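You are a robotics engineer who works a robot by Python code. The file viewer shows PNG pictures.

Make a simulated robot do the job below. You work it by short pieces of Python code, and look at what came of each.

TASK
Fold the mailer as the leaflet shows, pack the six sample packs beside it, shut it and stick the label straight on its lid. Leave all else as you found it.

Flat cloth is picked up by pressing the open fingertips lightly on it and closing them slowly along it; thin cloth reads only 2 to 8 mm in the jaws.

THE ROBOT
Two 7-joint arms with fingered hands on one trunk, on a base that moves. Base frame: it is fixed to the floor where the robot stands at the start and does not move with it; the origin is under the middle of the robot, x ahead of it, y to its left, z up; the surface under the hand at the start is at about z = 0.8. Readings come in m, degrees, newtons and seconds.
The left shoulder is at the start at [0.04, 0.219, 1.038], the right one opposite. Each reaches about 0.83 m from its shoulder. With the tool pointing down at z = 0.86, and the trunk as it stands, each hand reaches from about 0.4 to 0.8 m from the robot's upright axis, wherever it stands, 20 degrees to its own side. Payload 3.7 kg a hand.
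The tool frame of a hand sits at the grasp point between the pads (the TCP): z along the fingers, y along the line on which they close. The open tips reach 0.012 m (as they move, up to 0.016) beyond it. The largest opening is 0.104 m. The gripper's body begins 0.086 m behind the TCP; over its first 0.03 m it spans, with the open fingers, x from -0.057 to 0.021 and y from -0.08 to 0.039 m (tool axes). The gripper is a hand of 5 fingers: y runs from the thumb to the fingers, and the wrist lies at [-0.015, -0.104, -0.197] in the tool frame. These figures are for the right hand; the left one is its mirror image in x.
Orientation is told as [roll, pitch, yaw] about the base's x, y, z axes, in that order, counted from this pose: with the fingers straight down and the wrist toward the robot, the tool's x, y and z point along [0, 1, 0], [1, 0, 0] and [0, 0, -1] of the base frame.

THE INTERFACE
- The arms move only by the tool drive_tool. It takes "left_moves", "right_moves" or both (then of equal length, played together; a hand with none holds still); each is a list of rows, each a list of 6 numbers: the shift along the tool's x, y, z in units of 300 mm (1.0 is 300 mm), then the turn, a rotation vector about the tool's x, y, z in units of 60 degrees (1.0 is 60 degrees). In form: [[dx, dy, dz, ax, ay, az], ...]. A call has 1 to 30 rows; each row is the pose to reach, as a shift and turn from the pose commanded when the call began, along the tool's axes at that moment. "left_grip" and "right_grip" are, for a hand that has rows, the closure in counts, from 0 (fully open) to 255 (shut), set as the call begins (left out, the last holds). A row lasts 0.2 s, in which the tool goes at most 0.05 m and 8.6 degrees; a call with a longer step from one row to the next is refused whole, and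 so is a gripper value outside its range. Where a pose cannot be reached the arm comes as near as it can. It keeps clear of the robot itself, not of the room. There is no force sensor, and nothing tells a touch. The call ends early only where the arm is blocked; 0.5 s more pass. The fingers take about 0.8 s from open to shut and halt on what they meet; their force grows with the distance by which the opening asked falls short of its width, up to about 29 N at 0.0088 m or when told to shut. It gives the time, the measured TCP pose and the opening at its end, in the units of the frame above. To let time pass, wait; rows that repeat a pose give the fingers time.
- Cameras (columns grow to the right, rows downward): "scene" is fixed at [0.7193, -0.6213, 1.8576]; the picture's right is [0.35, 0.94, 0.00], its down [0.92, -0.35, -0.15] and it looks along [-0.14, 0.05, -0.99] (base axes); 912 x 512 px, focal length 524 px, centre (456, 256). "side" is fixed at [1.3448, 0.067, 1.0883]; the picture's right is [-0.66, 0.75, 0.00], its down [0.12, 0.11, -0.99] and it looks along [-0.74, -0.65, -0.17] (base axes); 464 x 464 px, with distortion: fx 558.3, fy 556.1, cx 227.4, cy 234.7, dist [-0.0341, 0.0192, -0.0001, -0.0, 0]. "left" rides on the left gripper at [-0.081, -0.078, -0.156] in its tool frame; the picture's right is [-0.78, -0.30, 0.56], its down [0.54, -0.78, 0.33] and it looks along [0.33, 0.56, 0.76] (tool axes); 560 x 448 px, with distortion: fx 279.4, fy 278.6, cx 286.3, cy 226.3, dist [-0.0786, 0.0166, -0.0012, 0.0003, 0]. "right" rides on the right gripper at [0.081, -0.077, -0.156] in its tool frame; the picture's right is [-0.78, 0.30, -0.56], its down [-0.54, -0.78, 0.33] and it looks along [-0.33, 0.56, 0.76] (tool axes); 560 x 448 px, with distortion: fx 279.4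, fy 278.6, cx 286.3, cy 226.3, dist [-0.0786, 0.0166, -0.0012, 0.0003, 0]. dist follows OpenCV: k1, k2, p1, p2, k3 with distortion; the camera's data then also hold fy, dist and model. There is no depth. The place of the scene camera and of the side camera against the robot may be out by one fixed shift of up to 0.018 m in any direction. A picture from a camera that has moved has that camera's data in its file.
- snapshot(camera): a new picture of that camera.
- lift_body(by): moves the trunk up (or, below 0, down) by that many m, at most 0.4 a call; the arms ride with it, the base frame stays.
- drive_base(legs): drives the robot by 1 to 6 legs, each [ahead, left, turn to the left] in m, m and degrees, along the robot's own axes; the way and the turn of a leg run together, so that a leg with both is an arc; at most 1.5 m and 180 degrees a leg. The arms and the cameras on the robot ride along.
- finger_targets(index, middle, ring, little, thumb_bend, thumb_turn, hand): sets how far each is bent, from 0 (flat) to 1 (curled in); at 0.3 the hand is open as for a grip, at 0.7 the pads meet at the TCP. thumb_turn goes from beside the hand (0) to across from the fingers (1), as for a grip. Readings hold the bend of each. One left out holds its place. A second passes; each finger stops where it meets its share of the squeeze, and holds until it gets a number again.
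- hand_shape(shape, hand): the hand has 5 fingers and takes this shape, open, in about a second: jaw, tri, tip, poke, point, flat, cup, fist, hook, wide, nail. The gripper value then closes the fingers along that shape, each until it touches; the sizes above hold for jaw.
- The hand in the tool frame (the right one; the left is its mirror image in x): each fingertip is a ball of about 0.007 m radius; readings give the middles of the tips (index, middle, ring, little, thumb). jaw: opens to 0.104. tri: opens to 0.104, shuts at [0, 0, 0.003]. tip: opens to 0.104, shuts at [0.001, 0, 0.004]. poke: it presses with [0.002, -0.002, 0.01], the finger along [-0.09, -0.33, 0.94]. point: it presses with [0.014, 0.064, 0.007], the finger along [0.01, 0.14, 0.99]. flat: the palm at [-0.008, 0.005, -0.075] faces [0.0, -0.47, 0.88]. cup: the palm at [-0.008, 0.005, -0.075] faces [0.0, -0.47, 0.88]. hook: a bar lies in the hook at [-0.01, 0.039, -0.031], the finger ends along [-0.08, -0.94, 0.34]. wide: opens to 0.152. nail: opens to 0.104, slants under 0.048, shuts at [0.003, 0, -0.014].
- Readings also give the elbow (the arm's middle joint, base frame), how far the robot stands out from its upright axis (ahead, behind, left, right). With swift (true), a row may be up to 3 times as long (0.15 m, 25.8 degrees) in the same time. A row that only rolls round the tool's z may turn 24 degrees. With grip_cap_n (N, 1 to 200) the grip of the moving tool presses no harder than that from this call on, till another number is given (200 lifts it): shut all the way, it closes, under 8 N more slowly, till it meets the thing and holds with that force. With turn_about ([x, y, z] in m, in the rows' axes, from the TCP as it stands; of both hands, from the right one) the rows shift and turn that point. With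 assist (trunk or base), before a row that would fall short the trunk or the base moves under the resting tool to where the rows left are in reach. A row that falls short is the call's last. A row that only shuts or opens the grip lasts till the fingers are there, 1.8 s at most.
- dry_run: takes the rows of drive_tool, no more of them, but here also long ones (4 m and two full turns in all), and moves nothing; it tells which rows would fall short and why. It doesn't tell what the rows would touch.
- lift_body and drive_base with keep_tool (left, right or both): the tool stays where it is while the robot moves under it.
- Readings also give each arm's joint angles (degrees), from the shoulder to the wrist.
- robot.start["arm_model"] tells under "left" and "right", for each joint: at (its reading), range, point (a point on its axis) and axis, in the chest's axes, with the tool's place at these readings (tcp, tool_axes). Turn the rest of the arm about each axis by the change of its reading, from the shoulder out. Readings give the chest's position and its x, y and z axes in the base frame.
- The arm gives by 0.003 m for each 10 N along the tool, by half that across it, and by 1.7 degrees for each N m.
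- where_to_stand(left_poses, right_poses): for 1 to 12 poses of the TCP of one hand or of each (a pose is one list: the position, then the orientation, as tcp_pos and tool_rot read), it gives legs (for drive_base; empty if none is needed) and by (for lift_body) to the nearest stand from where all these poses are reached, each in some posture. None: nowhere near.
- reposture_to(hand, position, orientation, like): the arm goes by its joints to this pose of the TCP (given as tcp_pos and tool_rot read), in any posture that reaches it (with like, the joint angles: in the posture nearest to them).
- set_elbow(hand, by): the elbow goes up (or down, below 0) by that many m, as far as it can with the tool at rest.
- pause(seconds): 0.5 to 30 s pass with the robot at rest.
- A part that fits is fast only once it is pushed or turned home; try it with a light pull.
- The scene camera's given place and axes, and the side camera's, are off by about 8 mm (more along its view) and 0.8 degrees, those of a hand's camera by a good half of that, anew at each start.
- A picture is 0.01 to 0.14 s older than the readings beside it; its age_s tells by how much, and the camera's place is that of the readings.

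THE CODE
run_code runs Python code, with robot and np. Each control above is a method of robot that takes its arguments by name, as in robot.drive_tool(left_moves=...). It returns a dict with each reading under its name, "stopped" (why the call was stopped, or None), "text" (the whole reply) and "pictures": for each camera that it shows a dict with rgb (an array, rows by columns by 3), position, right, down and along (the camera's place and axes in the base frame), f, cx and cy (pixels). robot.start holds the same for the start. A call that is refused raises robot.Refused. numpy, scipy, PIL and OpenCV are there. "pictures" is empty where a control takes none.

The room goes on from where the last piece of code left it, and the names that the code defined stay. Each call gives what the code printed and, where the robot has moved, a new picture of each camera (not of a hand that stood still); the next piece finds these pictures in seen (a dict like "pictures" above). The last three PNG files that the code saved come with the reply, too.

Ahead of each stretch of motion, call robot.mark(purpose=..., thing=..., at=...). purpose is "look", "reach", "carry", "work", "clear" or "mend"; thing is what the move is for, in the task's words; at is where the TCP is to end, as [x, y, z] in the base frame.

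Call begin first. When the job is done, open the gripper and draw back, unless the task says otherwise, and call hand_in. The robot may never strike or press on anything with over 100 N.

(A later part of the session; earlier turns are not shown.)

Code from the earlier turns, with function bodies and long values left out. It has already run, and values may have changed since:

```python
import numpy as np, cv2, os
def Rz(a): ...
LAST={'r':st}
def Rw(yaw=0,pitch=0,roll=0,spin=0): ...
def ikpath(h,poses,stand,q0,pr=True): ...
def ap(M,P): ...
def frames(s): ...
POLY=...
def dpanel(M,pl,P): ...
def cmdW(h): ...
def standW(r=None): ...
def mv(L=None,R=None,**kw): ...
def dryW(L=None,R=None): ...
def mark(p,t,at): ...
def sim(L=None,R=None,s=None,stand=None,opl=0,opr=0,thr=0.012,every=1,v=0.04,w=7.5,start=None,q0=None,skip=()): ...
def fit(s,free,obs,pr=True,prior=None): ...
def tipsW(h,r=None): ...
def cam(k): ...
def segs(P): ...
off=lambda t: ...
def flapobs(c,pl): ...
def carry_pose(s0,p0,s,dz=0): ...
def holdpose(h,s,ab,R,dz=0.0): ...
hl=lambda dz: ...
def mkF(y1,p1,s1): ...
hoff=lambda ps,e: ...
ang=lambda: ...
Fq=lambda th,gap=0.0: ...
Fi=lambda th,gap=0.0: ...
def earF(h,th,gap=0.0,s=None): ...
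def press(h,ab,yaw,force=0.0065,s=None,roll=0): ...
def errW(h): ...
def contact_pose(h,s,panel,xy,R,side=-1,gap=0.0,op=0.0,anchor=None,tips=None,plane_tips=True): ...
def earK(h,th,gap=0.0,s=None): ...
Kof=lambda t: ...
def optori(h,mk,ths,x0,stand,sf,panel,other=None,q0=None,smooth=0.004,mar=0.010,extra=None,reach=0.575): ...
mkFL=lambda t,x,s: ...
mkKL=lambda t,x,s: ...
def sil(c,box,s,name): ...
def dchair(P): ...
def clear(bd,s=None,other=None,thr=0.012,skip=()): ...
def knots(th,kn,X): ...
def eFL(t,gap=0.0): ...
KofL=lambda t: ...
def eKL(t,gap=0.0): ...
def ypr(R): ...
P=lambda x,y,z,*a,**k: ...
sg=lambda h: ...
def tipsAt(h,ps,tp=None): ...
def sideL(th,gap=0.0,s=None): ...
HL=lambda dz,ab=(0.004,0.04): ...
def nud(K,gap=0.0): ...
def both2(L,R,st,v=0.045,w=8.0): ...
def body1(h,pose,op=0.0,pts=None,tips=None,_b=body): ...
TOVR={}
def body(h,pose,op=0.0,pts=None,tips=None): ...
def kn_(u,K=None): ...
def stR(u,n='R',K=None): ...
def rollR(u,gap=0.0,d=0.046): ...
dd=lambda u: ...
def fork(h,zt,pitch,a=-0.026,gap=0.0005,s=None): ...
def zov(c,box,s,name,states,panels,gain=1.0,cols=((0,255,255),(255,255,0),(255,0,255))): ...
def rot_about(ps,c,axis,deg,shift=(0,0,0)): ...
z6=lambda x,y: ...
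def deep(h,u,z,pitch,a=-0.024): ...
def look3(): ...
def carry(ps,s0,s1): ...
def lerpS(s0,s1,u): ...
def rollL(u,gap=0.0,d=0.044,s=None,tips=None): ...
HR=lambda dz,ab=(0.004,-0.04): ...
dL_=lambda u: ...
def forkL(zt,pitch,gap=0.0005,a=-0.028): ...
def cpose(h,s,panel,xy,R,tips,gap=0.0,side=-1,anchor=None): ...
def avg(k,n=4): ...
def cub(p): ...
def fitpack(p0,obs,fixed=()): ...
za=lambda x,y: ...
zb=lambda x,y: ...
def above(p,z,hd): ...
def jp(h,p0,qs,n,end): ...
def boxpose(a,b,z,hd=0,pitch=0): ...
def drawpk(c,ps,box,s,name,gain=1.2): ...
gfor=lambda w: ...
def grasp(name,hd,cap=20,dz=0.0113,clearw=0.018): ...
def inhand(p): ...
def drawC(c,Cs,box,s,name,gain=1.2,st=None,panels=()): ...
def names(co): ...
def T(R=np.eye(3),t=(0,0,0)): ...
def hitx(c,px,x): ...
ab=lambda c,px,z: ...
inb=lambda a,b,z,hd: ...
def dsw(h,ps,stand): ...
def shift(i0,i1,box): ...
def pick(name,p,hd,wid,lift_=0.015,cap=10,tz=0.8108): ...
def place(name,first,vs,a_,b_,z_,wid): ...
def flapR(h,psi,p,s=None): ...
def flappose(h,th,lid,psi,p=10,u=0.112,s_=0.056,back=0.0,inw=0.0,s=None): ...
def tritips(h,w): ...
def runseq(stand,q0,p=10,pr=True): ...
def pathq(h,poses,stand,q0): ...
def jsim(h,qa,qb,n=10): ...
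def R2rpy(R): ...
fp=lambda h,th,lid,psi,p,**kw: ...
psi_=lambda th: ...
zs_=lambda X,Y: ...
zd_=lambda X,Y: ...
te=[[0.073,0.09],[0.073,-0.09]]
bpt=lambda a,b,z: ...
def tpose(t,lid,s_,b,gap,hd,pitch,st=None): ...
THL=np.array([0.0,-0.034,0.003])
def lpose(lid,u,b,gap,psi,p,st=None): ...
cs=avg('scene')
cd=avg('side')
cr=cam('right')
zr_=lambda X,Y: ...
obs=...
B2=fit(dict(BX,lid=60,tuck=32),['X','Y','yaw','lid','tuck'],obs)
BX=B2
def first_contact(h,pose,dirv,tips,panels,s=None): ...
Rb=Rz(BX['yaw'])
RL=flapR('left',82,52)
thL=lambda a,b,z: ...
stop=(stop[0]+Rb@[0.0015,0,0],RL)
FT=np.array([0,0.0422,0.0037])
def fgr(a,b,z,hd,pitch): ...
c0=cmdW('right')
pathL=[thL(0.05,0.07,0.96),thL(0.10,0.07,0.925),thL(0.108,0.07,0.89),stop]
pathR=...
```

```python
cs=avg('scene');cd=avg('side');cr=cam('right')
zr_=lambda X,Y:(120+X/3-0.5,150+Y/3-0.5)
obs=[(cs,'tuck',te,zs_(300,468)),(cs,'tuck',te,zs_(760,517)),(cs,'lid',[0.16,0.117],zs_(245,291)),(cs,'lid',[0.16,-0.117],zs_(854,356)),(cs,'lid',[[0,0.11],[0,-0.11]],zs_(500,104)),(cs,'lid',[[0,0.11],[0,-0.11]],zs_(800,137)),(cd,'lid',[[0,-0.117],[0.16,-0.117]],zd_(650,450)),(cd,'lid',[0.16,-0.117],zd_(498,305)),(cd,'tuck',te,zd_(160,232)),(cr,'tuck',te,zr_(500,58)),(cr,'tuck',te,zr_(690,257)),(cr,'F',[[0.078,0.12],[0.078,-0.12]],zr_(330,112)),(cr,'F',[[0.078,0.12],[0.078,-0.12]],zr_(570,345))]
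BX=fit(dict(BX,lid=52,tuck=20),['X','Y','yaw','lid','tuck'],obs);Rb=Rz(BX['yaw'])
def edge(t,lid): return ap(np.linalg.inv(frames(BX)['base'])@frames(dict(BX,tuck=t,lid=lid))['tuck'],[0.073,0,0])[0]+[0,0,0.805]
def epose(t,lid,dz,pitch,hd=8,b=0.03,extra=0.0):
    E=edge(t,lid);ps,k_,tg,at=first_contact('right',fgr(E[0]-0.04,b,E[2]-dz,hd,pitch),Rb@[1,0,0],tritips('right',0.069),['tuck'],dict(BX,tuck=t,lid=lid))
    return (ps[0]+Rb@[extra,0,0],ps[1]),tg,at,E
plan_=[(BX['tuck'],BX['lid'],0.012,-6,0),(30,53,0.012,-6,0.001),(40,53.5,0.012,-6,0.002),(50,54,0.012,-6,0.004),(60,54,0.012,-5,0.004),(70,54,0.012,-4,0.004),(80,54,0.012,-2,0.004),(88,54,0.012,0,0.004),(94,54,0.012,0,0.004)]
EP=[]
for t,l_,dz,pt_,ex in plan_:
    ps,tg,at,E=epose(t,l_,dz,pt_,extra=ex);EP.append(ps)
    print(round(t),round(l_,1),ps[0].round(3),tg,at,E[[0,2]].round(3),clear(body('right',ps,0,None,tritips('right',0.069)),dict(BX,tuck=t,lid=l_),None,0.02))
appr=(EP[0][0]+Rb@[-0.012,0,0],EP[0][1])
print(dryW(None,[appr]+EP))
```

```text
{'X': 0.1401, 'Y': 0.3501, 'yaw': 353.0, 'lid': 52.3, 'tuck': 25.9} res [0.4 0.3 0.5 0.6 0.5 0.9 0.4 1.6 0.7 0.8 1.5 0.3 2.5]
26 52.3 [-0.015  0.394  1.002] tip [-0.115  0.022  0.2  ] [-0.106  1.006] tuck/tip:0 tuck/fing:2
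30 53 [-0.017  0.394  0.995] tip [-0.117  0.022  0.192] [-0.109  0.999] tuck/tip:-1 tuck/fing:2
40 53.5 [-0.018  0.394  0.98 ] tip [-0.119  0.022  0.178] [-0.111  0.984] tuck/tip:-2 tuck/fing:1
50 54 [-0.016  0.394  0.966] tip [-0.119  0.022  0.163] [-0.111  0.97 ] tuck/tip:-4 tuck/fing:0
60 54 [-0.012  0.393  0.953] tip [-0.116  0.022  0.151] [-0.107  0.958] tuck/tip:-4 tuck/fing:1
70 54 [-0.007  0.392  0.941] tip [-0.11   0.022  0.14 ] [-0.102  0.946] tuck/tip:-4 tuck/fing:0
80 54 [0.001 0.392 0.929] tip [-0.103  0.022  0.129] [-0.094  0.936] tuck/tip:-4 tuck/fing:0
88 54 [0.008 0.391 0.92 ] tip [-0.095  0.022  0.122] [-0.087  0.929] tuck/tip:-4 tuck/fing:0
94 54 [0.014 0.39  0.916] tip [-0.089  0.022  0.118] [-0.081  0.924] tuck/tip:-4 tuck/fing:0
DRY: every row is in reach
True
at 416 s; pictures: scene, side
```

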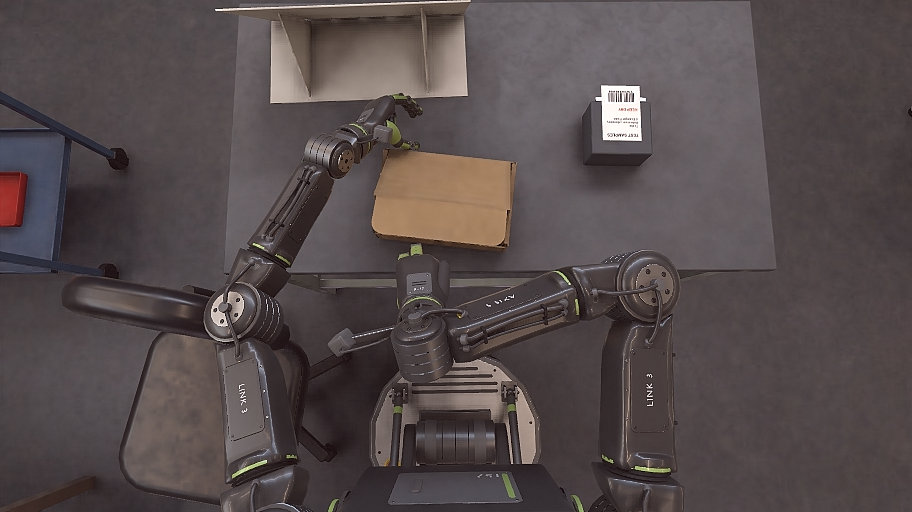

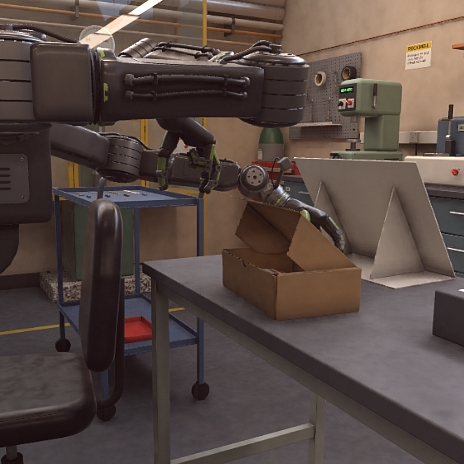

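```python
plan_=[(26,52.3,0.012,-6,0),(33,51.5,0.012,-6,0.0015),(42,50.5,0.012,-6,0.003),(52,50,0.012,-6,0.004),(62,50,0.012,-5,0.004),(72,50.5,0.012,-4,0.004),(82,51.5,0.012,-2,0.004),(92,52.5,0.012,0,0.004)]
EP=[epose(t,l_,dz,pt_,extra=ex)[0] for t,l_,dz,pt_,ex in plan_]
appr=(EP[0][0]+Rb@[-0.012,0,0],EP[0][1])
mark('work','tuck flap of the lid',EP[-1][0])
mv(None,[appr]+EP[:5],v=[0.025,0.007]+[0.008]*4)
print(LAST['r']['left_fingertips'],LAST['r']['right_fingertips'])
s=dict(BX,tuck=62,lid=50)
zov(cam('scene'),(320,130,580,285),4.5,'a.png',[s],['lid','tuck','F','sL','sR'],1.3)
zov(cam('side'),(190,150,400,330),5,'b.png',[s],['dR','lid','tuck','sR','F'],1.3)
zov(cam('right'),(120,100,420,380),3,'c.png',[s],['lid','tuck','F'],1.3)
```

```text
t 418.9 stopped None stand [-0.42   0.339 -0.1    1.16 ]
  l [0.2814 0.409  0.8703] err mm [-0.5 -0.4 -0.1] deg 0.6 w 0.0511 q [ 71  20 -78  47  92 -33  28] elb [-0.09  0.65  1.07] bend [0.5, 0.5, 0.95, 0.96, 0.5, 1.0]
  r [-0.0079  0.3938  0.9623] err mm [-2.1  1.5 -1.6] deg 0.3 w 0.069 q [ 91  10 -89 110  59 -96  97] elb [-0.07  0.09  1.16] bend [0.43, 0.41, 0.95, 0.96, 0.45, 0.99]
[[-0.0087, 0.0329, 0.0043], [0.0081, 0.0326, 0.0034], [0.0247, -0.0066, -0.0546], [0.0358, -0.0078, -0.0618], [-0.0005, -0.034, 0.0033]] [[0.0076, 0.0423, 0.0038], [-0.0078, 0.0436, 0.0037], [-0.0248, -0.0066, -0.0559], [-0.0361, -0.0078, -0.0622], [-0.0002, -0.0424, 0.0034]]
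at 419 s; pictures: scene, right, side, a.png, b.png, c.png
```

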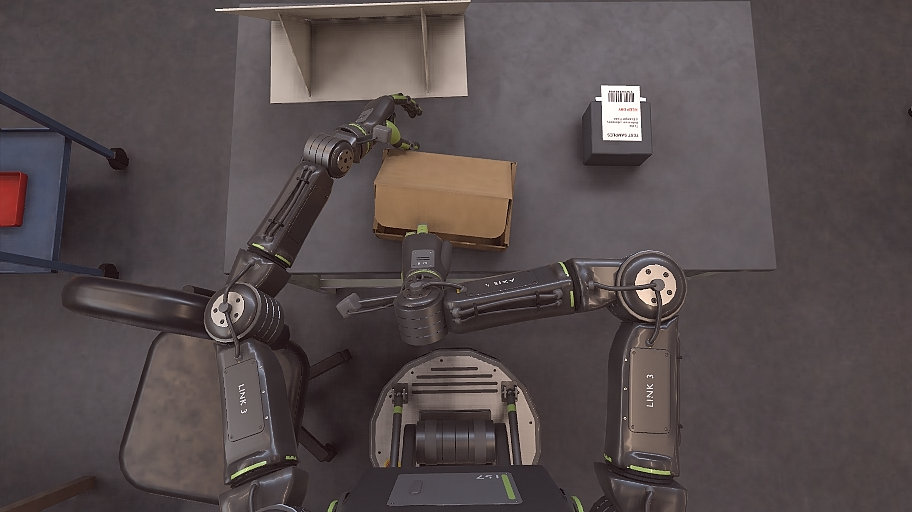

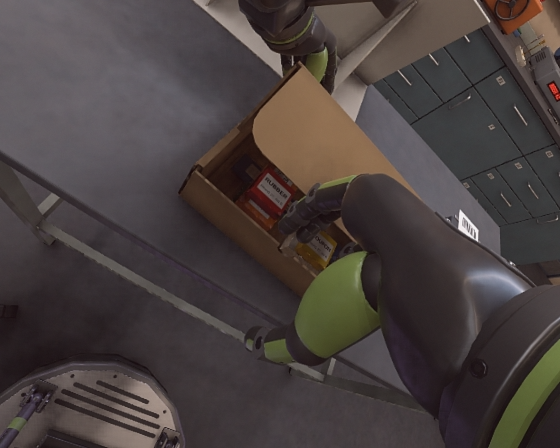

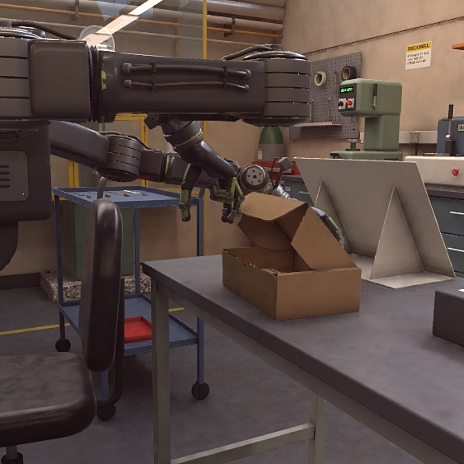

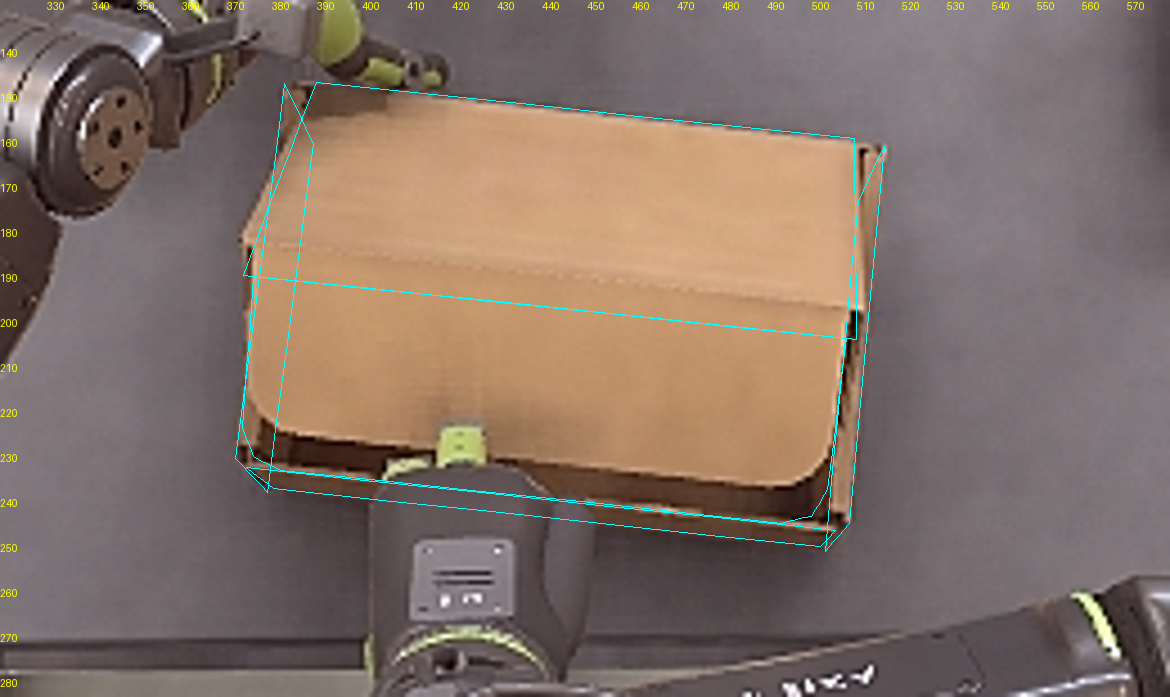

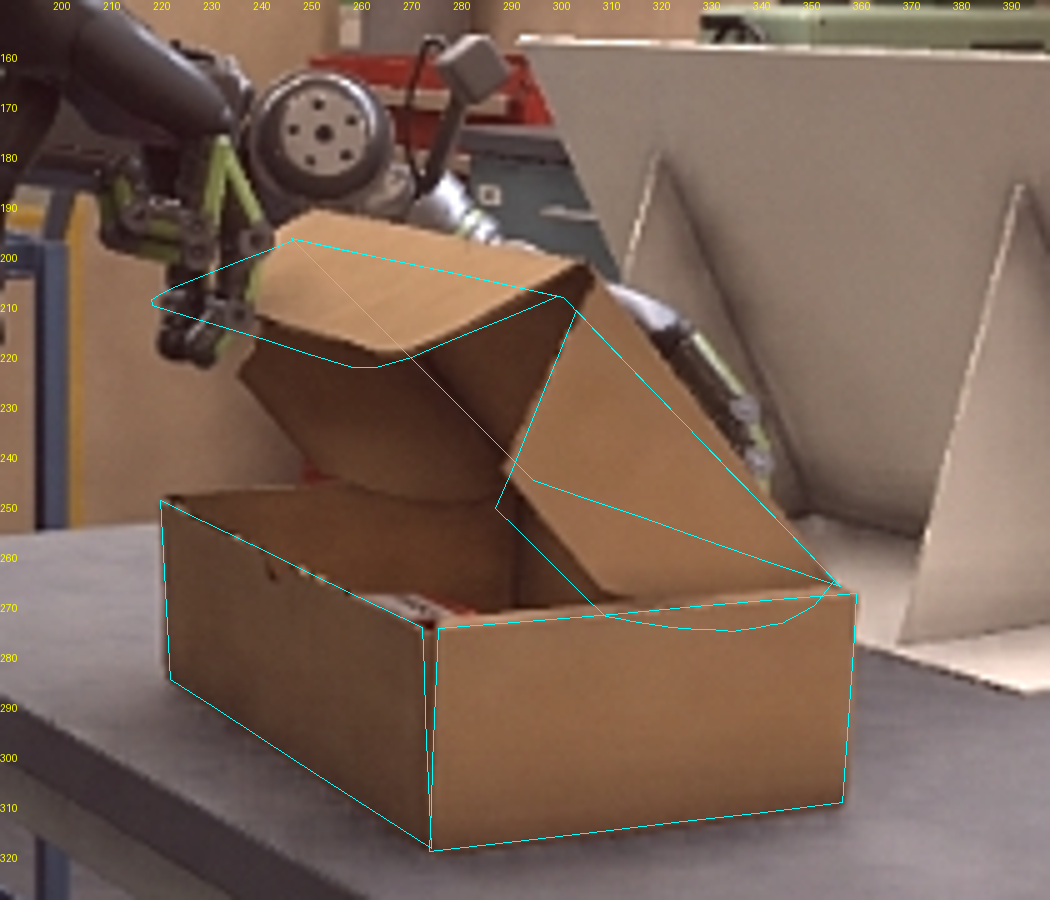

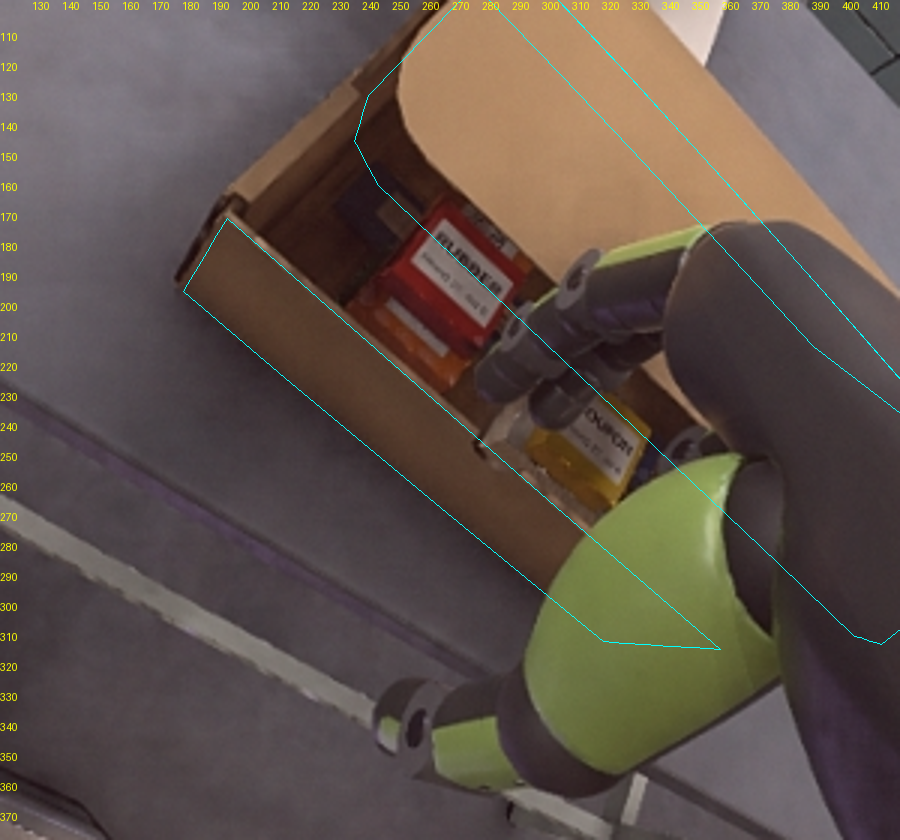

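```python
cs=avg('scene');cd=avg('side');cr=cam('right')
zr_=lambda X,Y:(120+X/3-0.5,100+Y/3-0.5);zd_=lambda X,Y:(190+X/5-0.5,150+Y/5-0.5)
obs=[(cs,'tuck',te,zs_(310,431)),(cs,'tuck',te,zs_(760,483)),(cs,'lid',[0.16,0.117],zs_(243,238)),(cs,'lid',[0.16,-0.117],zs_(863,308)),(cs,'lid',[[0,0.11],[0,-0.11]],zs_(500,105)),(cs,'lid',[[0,0.11],[0,-0.11]],zs_(800,138)),(cd,'lid',[[0,-0.117],[0.16,-0.117]],zd_(720,427)),(cd,'lid',[0.16,-0.117],zd_(586,260)),(cd,'tuck',te,zd_(300,328)),(cr,'tuck',te,zr_(460,192)),(cr,'tuck',te,zr_(550,282)),(cr,'F',[[0.078,0.12],[0.078,-0.12]],zr_(300,277)),(cr,'F',[[0.078,0.12],[0.078,-0.12]],zr_(570,512))]
BX=fit(dict(BX,lid=45,tuck=72),['X','Y','yaw','lid','tuck','K'],obs);Rb=Rz(BX['yaw'])
E0=edge(BX['tuck'],BX['lid']);print(E0,ap(np.linalg.inv(frames(BX)['base']),tipsW('right')[[0,1,4]])+[0,0,0.805])
for t,l_ in ((82,48),(92,52),(100,56),(104,60),(104,66),(104,70)): print(t,l_,edge(t,l_).round(4))
```

```text
{'X': 0.1418, 'Y': 0.3496, 'yaw': 352.8, 'lid': 41.1, 'tuck': 76.6, 'K': 89.7} res [0.7 0.1 0.2 0.3 0.2 0.1 0.8 0.9 0.9 0.  0.5 0.5 0.5]
[-0.0879  0.      0.9706] [[-0.1137  0.0385  0.955 ]
 [-0.1102  0.0235  0.9551]
 [-0.1961  0.0187  0.9624]]
82 48 [-0.093   0.      0.9441]
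92 52 [-0.0873  0.      0.9234]
100 56 [-0.0808  0.      0.9067]
104 60 [-0.0772  0.      0.8937]
104 66 [-0.0774  0.      0.8771]
104 70 [-0.0766  0.      0.866 ]
at 419 s; pictures: none, as the robot has not moved
```

```python
c0=cmdW('right')
pth=[(c0[0]+Rb@(edge(t,l_)-E0),c0[1]) for t,l_ in ((81,44),(86,47.5),(90,50.5),(94,53))]
mv(None,pth,v=0.012)
s=dict(BX,tuck=94,lid=53)
zov(cam('scene'),(320,130,580,285),4.5,'a.png',[s],['lid','tuck','F','sL','sR'],1.3)
zov(cam('side'),(190,150,400,330),5,'b.png',[s],['dR','lid','tuck','sR','F'],1.3)
zov(cam('right'),(120,60,420,340),3,'c.png',[s],['lid','tuck','F'],1.3)
```

```text
t 420.8 stopped None stand [-0.42   0.338 -0.1    1.16 ]
  l [0.2815 0.4086 0.8706] err mm [-0.3 -0.8  0.2] deg 0.6 w 0.0527 q [ 71  20 -78  47  92 -33  29] elb [-0.09  0.65  1.07] bend [0.5, 0.5, 0.95, 0.96, 0.51, 1.0]
  r [-0.0056  0.3921  0.9136] err mm [-1.8  0.   1.3] deg 0.3 w 0.0677 q [ 86  10 -94 109  53 -92  98] elb [-0.07  0.08  1.14] bend [0.43, 0.43, 0.95, 0.96, 0.45, 0.99]
at 421 s; pictures: scene, right, side, a.png, b.png, c.png
```

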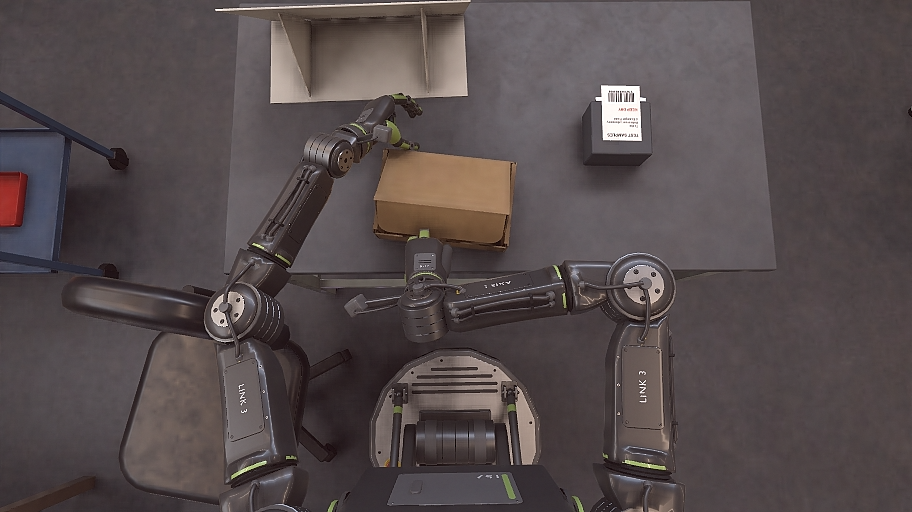

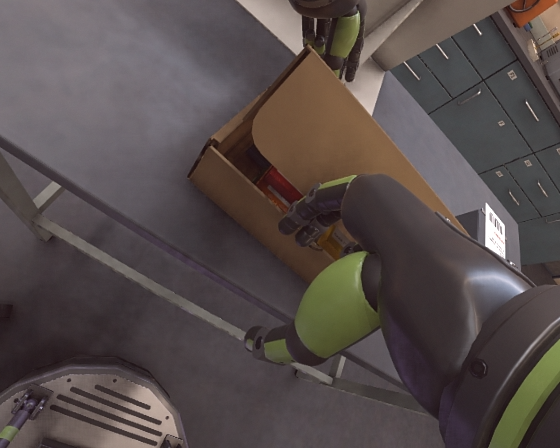

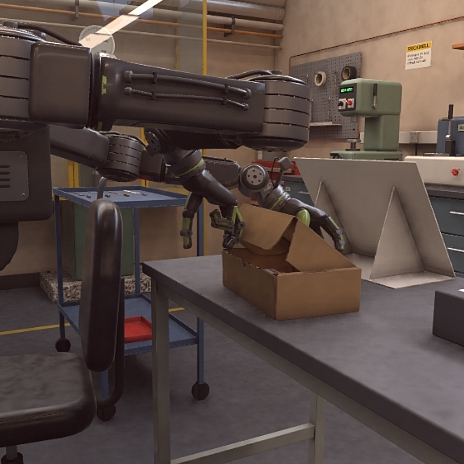

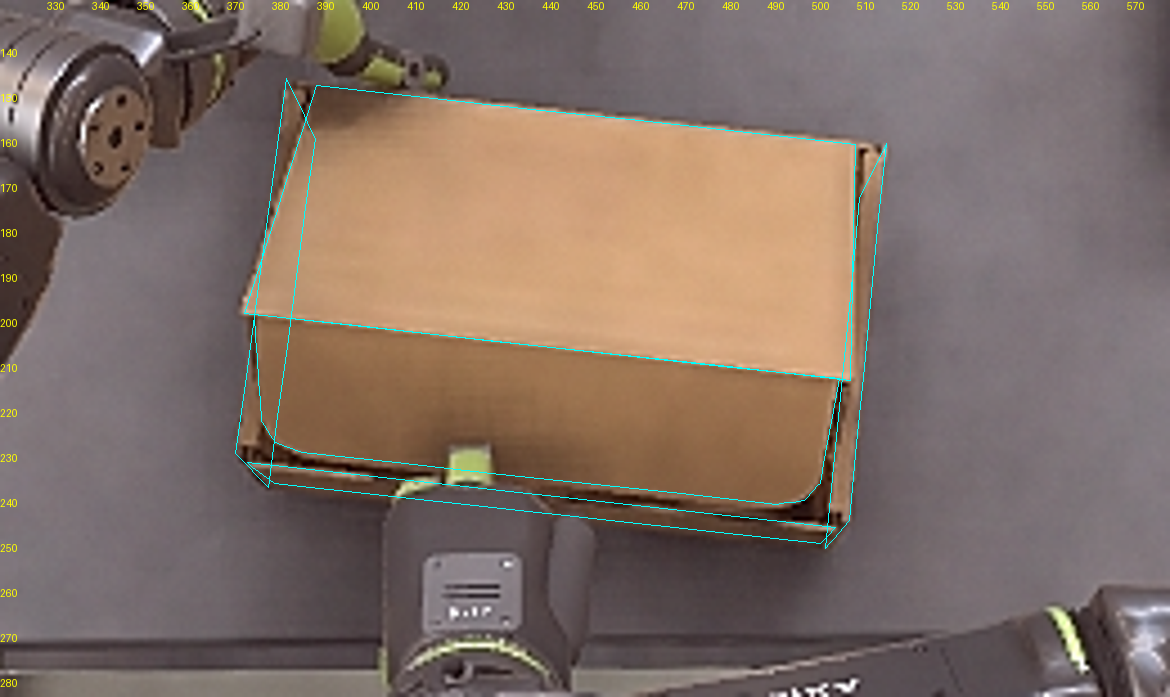

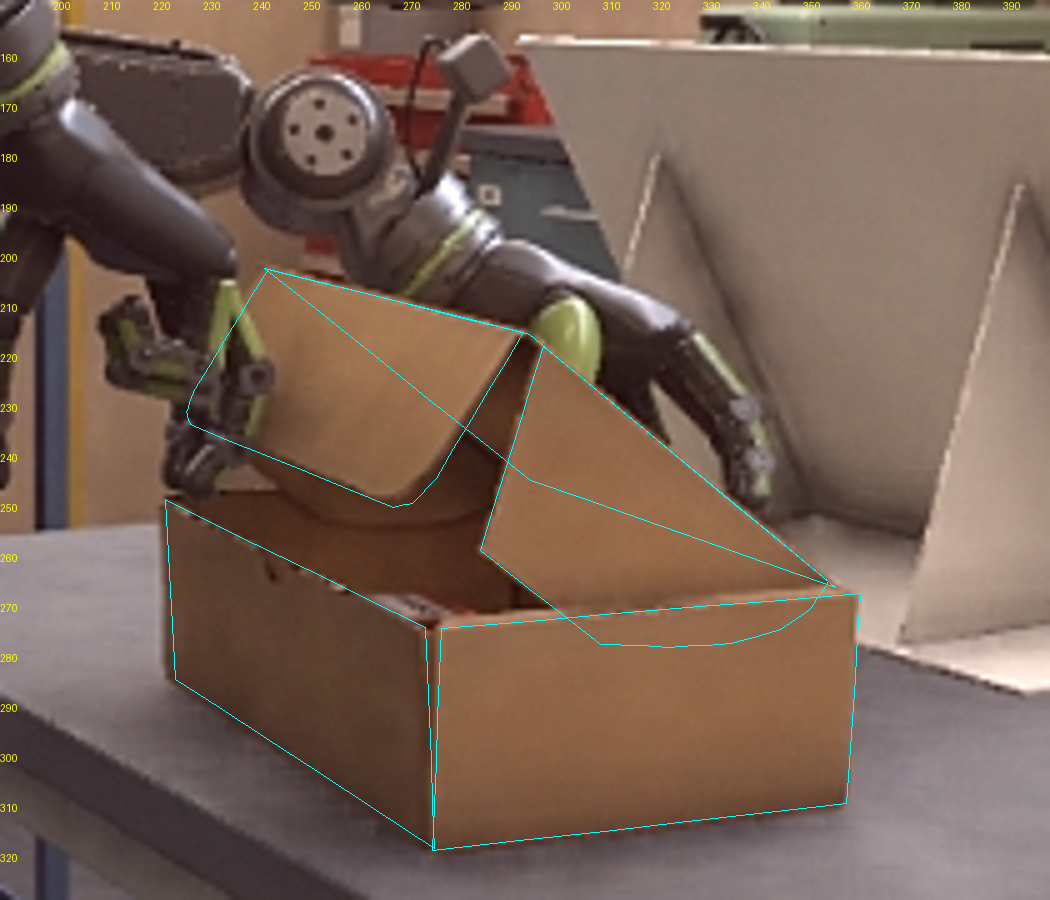

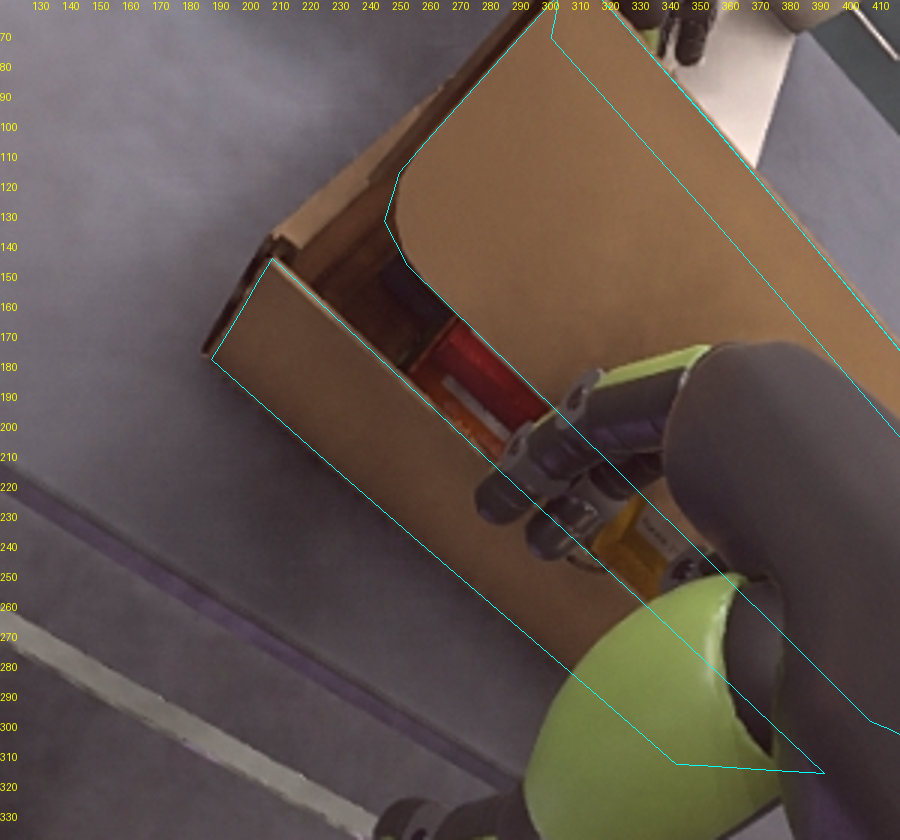

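```python
BX.update(tuck=93,lid=53)
THR=np.array([0.0,-0.033,0.003]);FT=np.array([0,0.033,0.0038])
c0=cmdW('right')
hov=tpose(64,48,0.054,0.0,0.016,10,36)
path=[(c0[0]+Rb@[-0.014,0,0.010],c0[1]),(c0[0]+Rb@[-0.03,0,0.035],c0[1]),fgr(-0.125,0.02,1.005,10,12),fgr(-0.075,0.012,1.04,10,28),hov]
TOVR['right']=tritips('right',0.05)
q=sim(None,path,s=lambda x_:dict(BX,tuck=max(66,93-27*x_*5),lid=50),every=1,thr=0.02,v=0.03)
assert dryW(None,path+[tpose(104,58,0.051,0,0,10,34),tpose(104,67,0.051,0,0,10,43),fgr(-0.046,0.01,0.892,10,12)])
mark('reach','lid and tuck flap',hov[0])
mv(None,path,v=[0.018,0.03,0.035,0.035,0.025],gr=gfor(0.05))
print(LAST['r']['right_fingertips'])
s=dict(BX,tuck=66,lid=48)
zov(cam('scene'),(320,130,580,285),4.5,'a.png',[s],['lid','tuck','F','sL','sR'],1.3)
zov(cam('side'),(190,150,400,330),5,'b.png',[s],['dR','lid','tuck','sR','F'],1.3)
zov(cam('right'),(60,168,420,448),3,'c.png',[s],['lid','tuck','F'],1.3)
```

```text
0 r [-0.018  0.394  0.922] [ 89  10 -95 111  55 -92 101] 
1 r [-0.034  0.396  0.947] [ 94   9 -95 114  61 -92 105] 
2 r [-0.027  0.392  0.966] [ 99   9 -97 117  59 -92 108] 
3 r [-0.02   0.388  0.984] [103   9 -99 120  57 -92 111] 
4 r [-0.013  0.384  1.002] [ 107    9 -101  122   54  -92  113] 
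5 r [0.004 0.379 1.011] [ 109    9 -104  123   49  -91  115] 
6 r [0.021 0.374 1.019] [ 111   10 -107  123   44  -92  117] 
7 r [0.038 0.369 1.028] [ 111   10 -109  123   39  -92  118] 
8 r [0.055 0.366 1.022] [ 109   10 -112  122   32  -93  119] 
9 r [0.071 0.363 1.015] [ 106   11 -114  121   25  -94  119] 
DRY: every row is in reach
t 423.3 stopped None stand [-0.42   0.337 -0.1    1.157]
  l [0.2816 0.4085 0.8706] err mm [-0.3 -0.9  0.2] deg 0.7 w 0.0519 q [ 72  21 -78  48  92 -34  29] elb [-0.09  0.65  1.07] bend [0.5, 0.5, 0.95, 0.96, 0.5, 1.0]
  r [0.0706 0.3641 1.0145] err mm [-0.7  1.1 -0.9] deg 0.3 w 0.0492 q [  98   14 -106  121   20  -98  109] elb [-0.07  0.06  1.2 ] bend [0.51, 0.51, 0.95, 0.96, 0.51, 1.0]
[[0.008, 0.0321, 0.004], [-0.0087, 0.0318, 0.0043], [-0.0252, -0.0065, -0.055], [-0.0361, -0.0078, -0.0622], [0.0003, -0.0333, 0.003]]
at 423 s; pictures: scene, right, side, a.png, b.png, c.png
```

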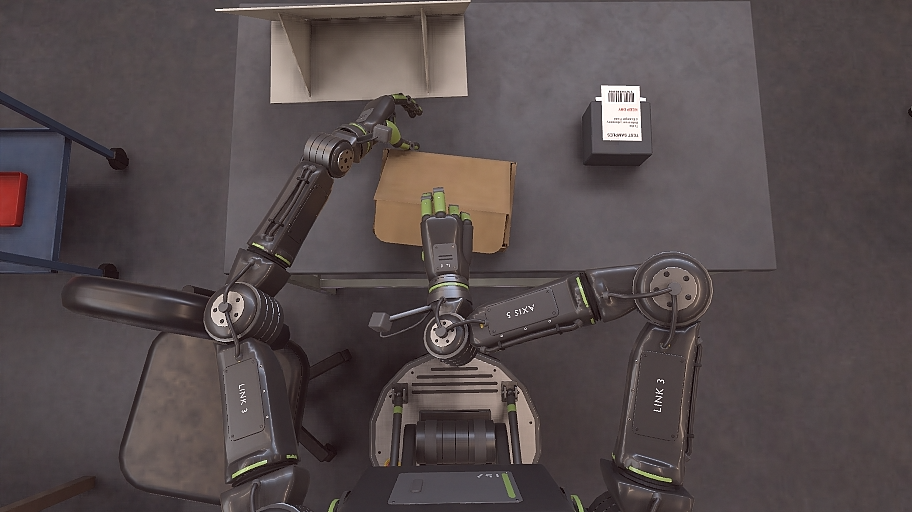

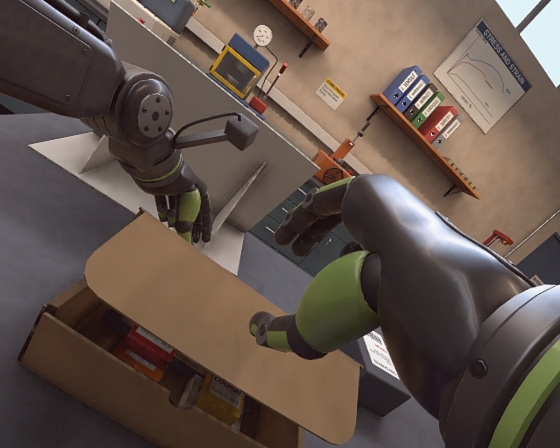

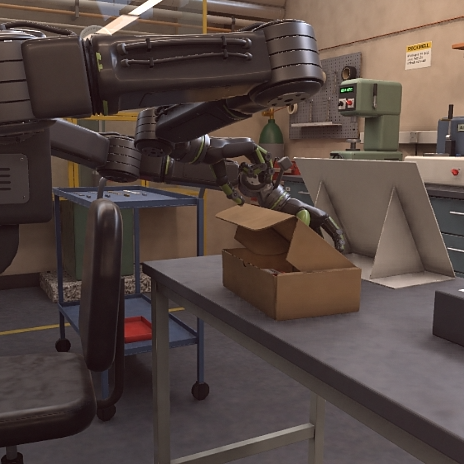

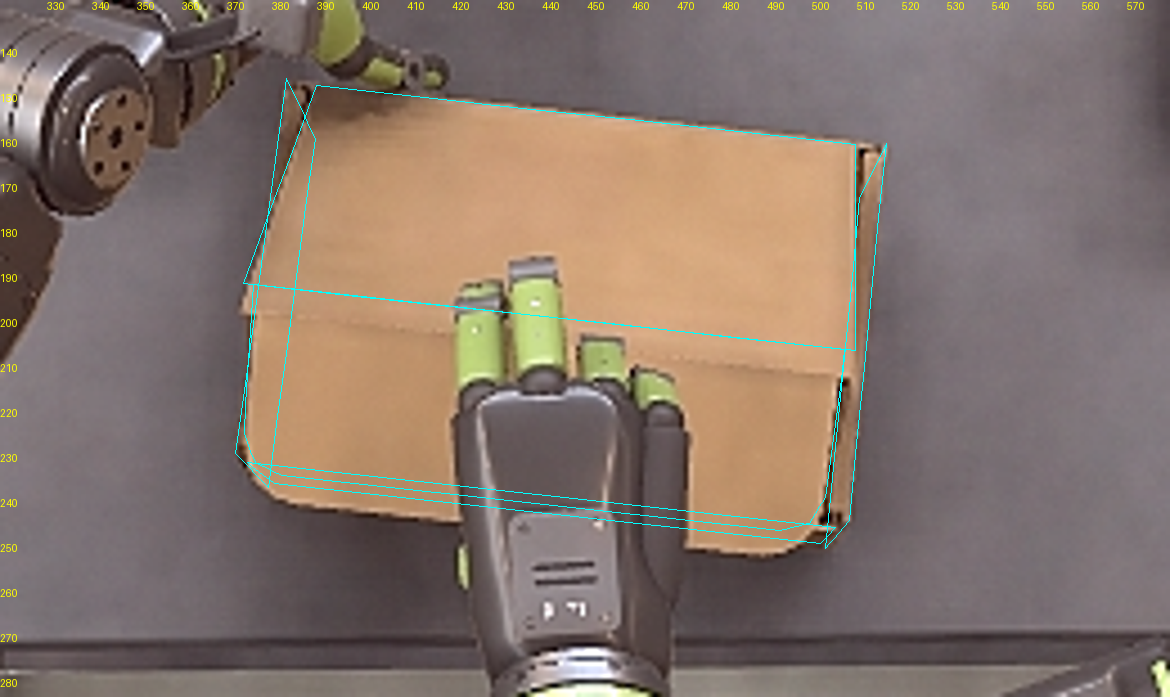

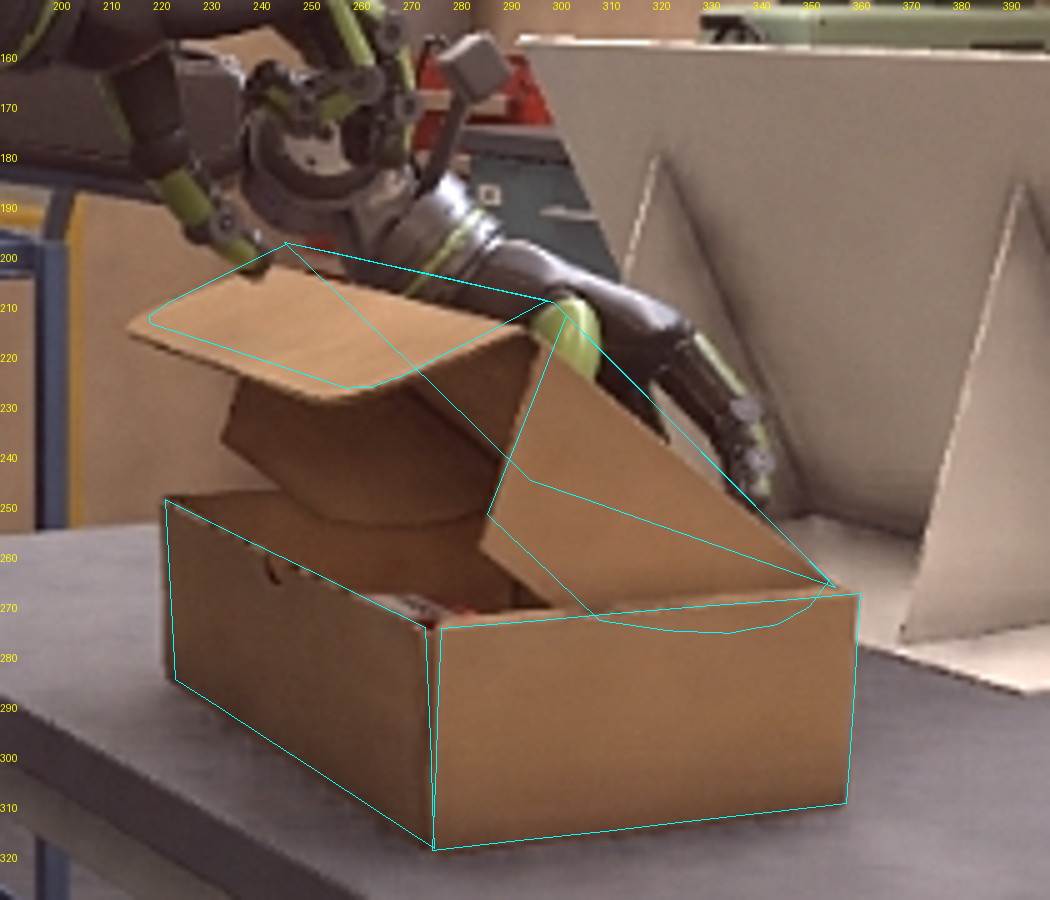

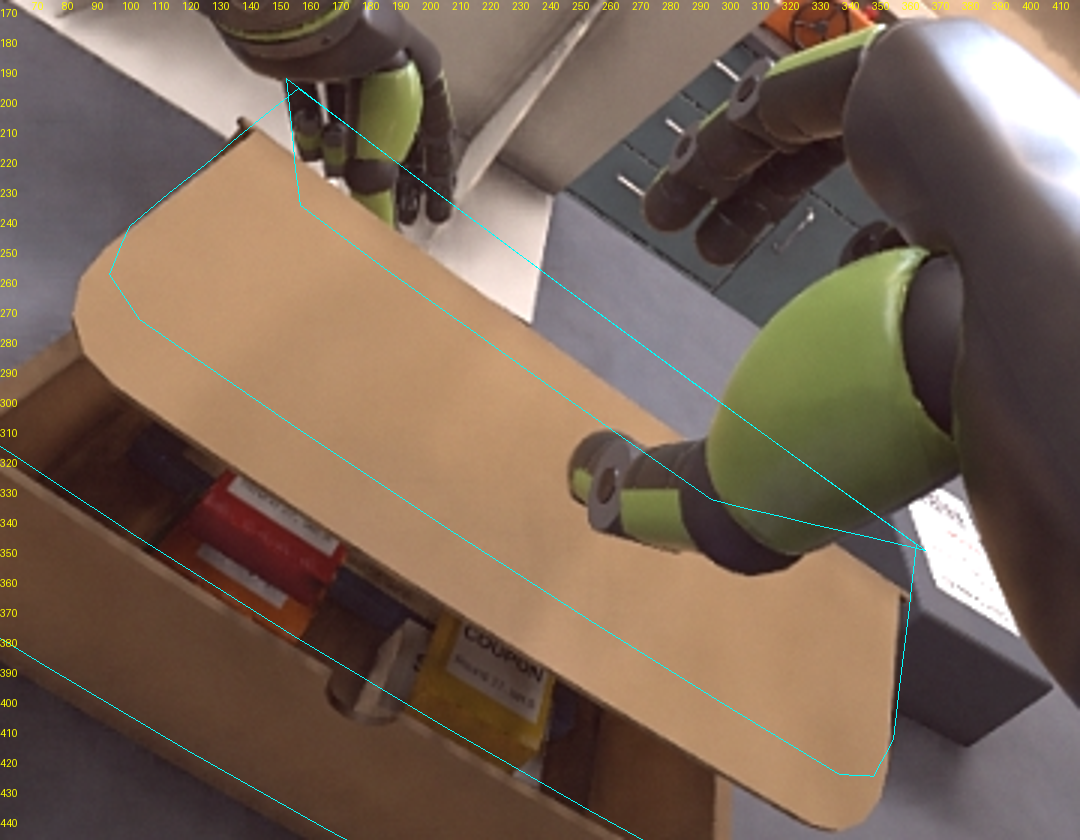

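```python
cs=avg('scene');cd=avg('side');cr=cam('right')
zr_=lambda X,Y:(60+X/3-0.5,168+Y/3-0.5)
Ft=[[0.078,0.12],[0.078,-0.12]]
obs=[(cs,'tuck',te,zs_(320,505)),(cs,'tuck',te,zs_(740,552)),(cs,'lid',[0.16,0.117],zs_(243,312)),(cs,'lid',[0.16,-0.117],zs_(851,379)),(cs,'lid',[[0,0.11],[0,-0.11]],zs_(500,106)),(cs,'lid',[[0,0.11],[0,-0.11]],zs_(800,139)),(cd,'lid',[[0,-0.117],[0.16,-0.117]],zd_(680,457)),(cd,'lid',[0.16,-0.117],zd_(528,328)),(cd,'tuck',te,zd_(220,368)),(cr,'tuck',te,zr_(200,448)),(cr,'tuck',te,zr_(700,765)),(cr,'F',Ft,zr_(100,520)),(cr,'F',Ft,zr_(290,650)),(cr,'F',Ft,zr_(560,808)),(cr,'lid',[0.16,0.117],zr_(243,122)),(cr,'lid',[0.16,-0.117],zr_(905,595)),(cd,'F',[0,0.125],zd_(432,851)),(cd,'K',[0,-0.125],zd_(845,806)),(cd,'F',[0,-0.125],zd_(168,680))]
BX=fit(dict(BX,lid=53,tuck=58),['X','Y','yaw','lid','tuck','K','F'],obs);Rb=Rz(BX['yaw'])
Mi=np.linalg.inv(frames(BX)['base']);print('F top',ap(Mi@frames(BX)['F'],[0.078,0,0]),'hinge',ap(Mi@frames(BX)['lid'],[0,0,0]))
dk=BX['K']-90
steps=[(58,53,36,0,0.056),(70,53,35,0.001,0.055),(82,53,34,0.002,0.053),(93,54,33,0.004,0.051),(101,56,33,0.005,0.050),(104,59,35,0.005,0.049),(104,62,38,0.005,0.049),(104,65,41,0.005,0.049),(104,67.5,43,0.005,0.049)]
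TOVR['right']=tritips('right',0.049)
LP=[]
for t,ph,pt_,ex,s_ in steps:
    l_=ph-dk if t>60 else BX['lid'];ps=tpose(t,l_,s_,0,-ex,10,pt_);LP.append(ps);s=dict(BX,tuck=t,lid=l_)
    print(t,ph,edge(t,l_)[[0,2]].round(4),'fingers over lid',(-ap(np.linalg.inv(frames(s)['lid']),ps[0]+ps[1]@FT)[0,2]-0.0085).round(4),'thumb',(ap(Mi,ps[0]+ps[1]@THR)[0]+[0,0,0.805]).round(4),clear(body('right',ps),s,None,0.012))
```

```text
{'X': 0.141, 'Y': 0.3497, 'yaw': 352.7, 'lid': 54.2, 'tuck': 58.2, 'K': 88.8, 'F': 84.3} res [1.  1.  0.6 0.6 0.3 0.3 0.5 1.7 2.1 0.  0.4 2.  0.8 0.4 1.7 0.2 0.5 2.  1.3]
F top [[-0.0888 -0.      0.0776]] hinge [[ 0.0827 -0.      0.078 ]]
58 53 [-0.1133  0.953 ] fingers over lid 0.0109 thumb [-0.1005 -0.      0.967 ] tuck/tip:1
70 53 [-0.1064  0.9395] fingers over lid 0.0044 thumb [-0.0953 -0.      0.9556] lid/tip:5 tuck/tip:0
82 53 [-0.0967  0.9277] fingers over lid 0.0016 thumb [-0.0872 -0.      0.9464] lid/tip:1 tuck/tip:-2
93 54 [-0.0865  0.9158] fingers over lid 0.0012 thumb [-0.0783 -0.      0.9367] lid/tip:0 lid/fing:11 tuck/tip:-4 tuck/fing:11
101 56 [-0.0785  0.9053] fingers over lid 0.0017 thumb [-0.0728 -0.      0.9278] lid/tip:1 tuck/tip:-5
104 59 [-0.0758  0.8956] fingers over lid 0.0027 thumb [-0.0722 -0.      0.9196] lid/tip:2 tuck/tip:-5
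104 62 [-0.0763  0.8873] fingers over lid 0.0027 thumb [-0.0739 -0.      0.9114] lid/tip:2 tuck/tip:-5
104 65 [-0.0763  0.8789] fingers over lid 0.0028 thumb [-0.0751 -0.      0.9032] lid/tip:2 tuck/tip:-5
104 67.5 [-0.076  0.872] fingers over lid 0.0026 thumb [-0.0759 -0.      0.8963] F/tip:11 lid/tip:2 tuck/tip:-5
at 423 s; pictures: none, as the robot has not moved
```

```python
steps=[(58,53,37,0,0.056),(70,53,36,0.001,0.055),(82,53,35,0.002,0.053),(93,54,33,0.004,0.051),(100,56,32,0.005,0.050),(102,59.5,33.5,0.005,0.0495)]
LP=[tpose(t,ph-dk,s_,0,-ex,10,pt_) for t,ph,pt_,ex,s_ in steps]
mark('work','tuck flap and lid',fgr(-0.046,0.01,0.892,10,12)[0])
mv(None,LP,v=[0.014]+[0.012]*5)
print(LAST['r']['right_fingertips'])
s=dict(BX,tuck=102,lid=59.5-dk)
zov(cam('scene'),(320,130,580,285),4.5,'a.png',[s],['lid','tuck','F','sL','sR'],1.3)
zov(cam('side'),(190,150,400,330),5,'b.png',[s],['dR','lid','tuck','sR','F'],1.3)
zov(cam('right'),(40,148,400,428),3,'c.png',[s],['lid','tuck','F'],1.3)
```

```text
t 425.8 stopped None stand [-0.421  0.338 -0.1    1.158]
  l [0.2812 0.4084 0.8703] err mm [-0.7 -1.  -0.1] deg 0.5 w 0.0511 q [ 71  20 -78  47  92 -33  29] elb [-0.09  0.65  1.07] bend [0.5, 0.5, 0.95, 0.96, 0.5, 1.0]
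  r [0.0902 0.3599 0.9404] err mm [-3.  -0.5  1.3] deg 0.4 w 0.051 q [  90   13 -112  113   13  -91  112] elb [-0.07  0.07  1.15] bend [0.51, 0.51, 0.95, 0.96, 0.5, 1.0]
[[0.008, 0.0321, 0.004], [-0.0087, 0.0318, 0.0043], [-0.0252, -0.0065, -0.055], [-0.0361, -0.0078, -0.0622], [-0.0003, -0.0336, 0.0032]]
at 426 s; pictures: scene, right, side, a.png, b.png, c.png
```

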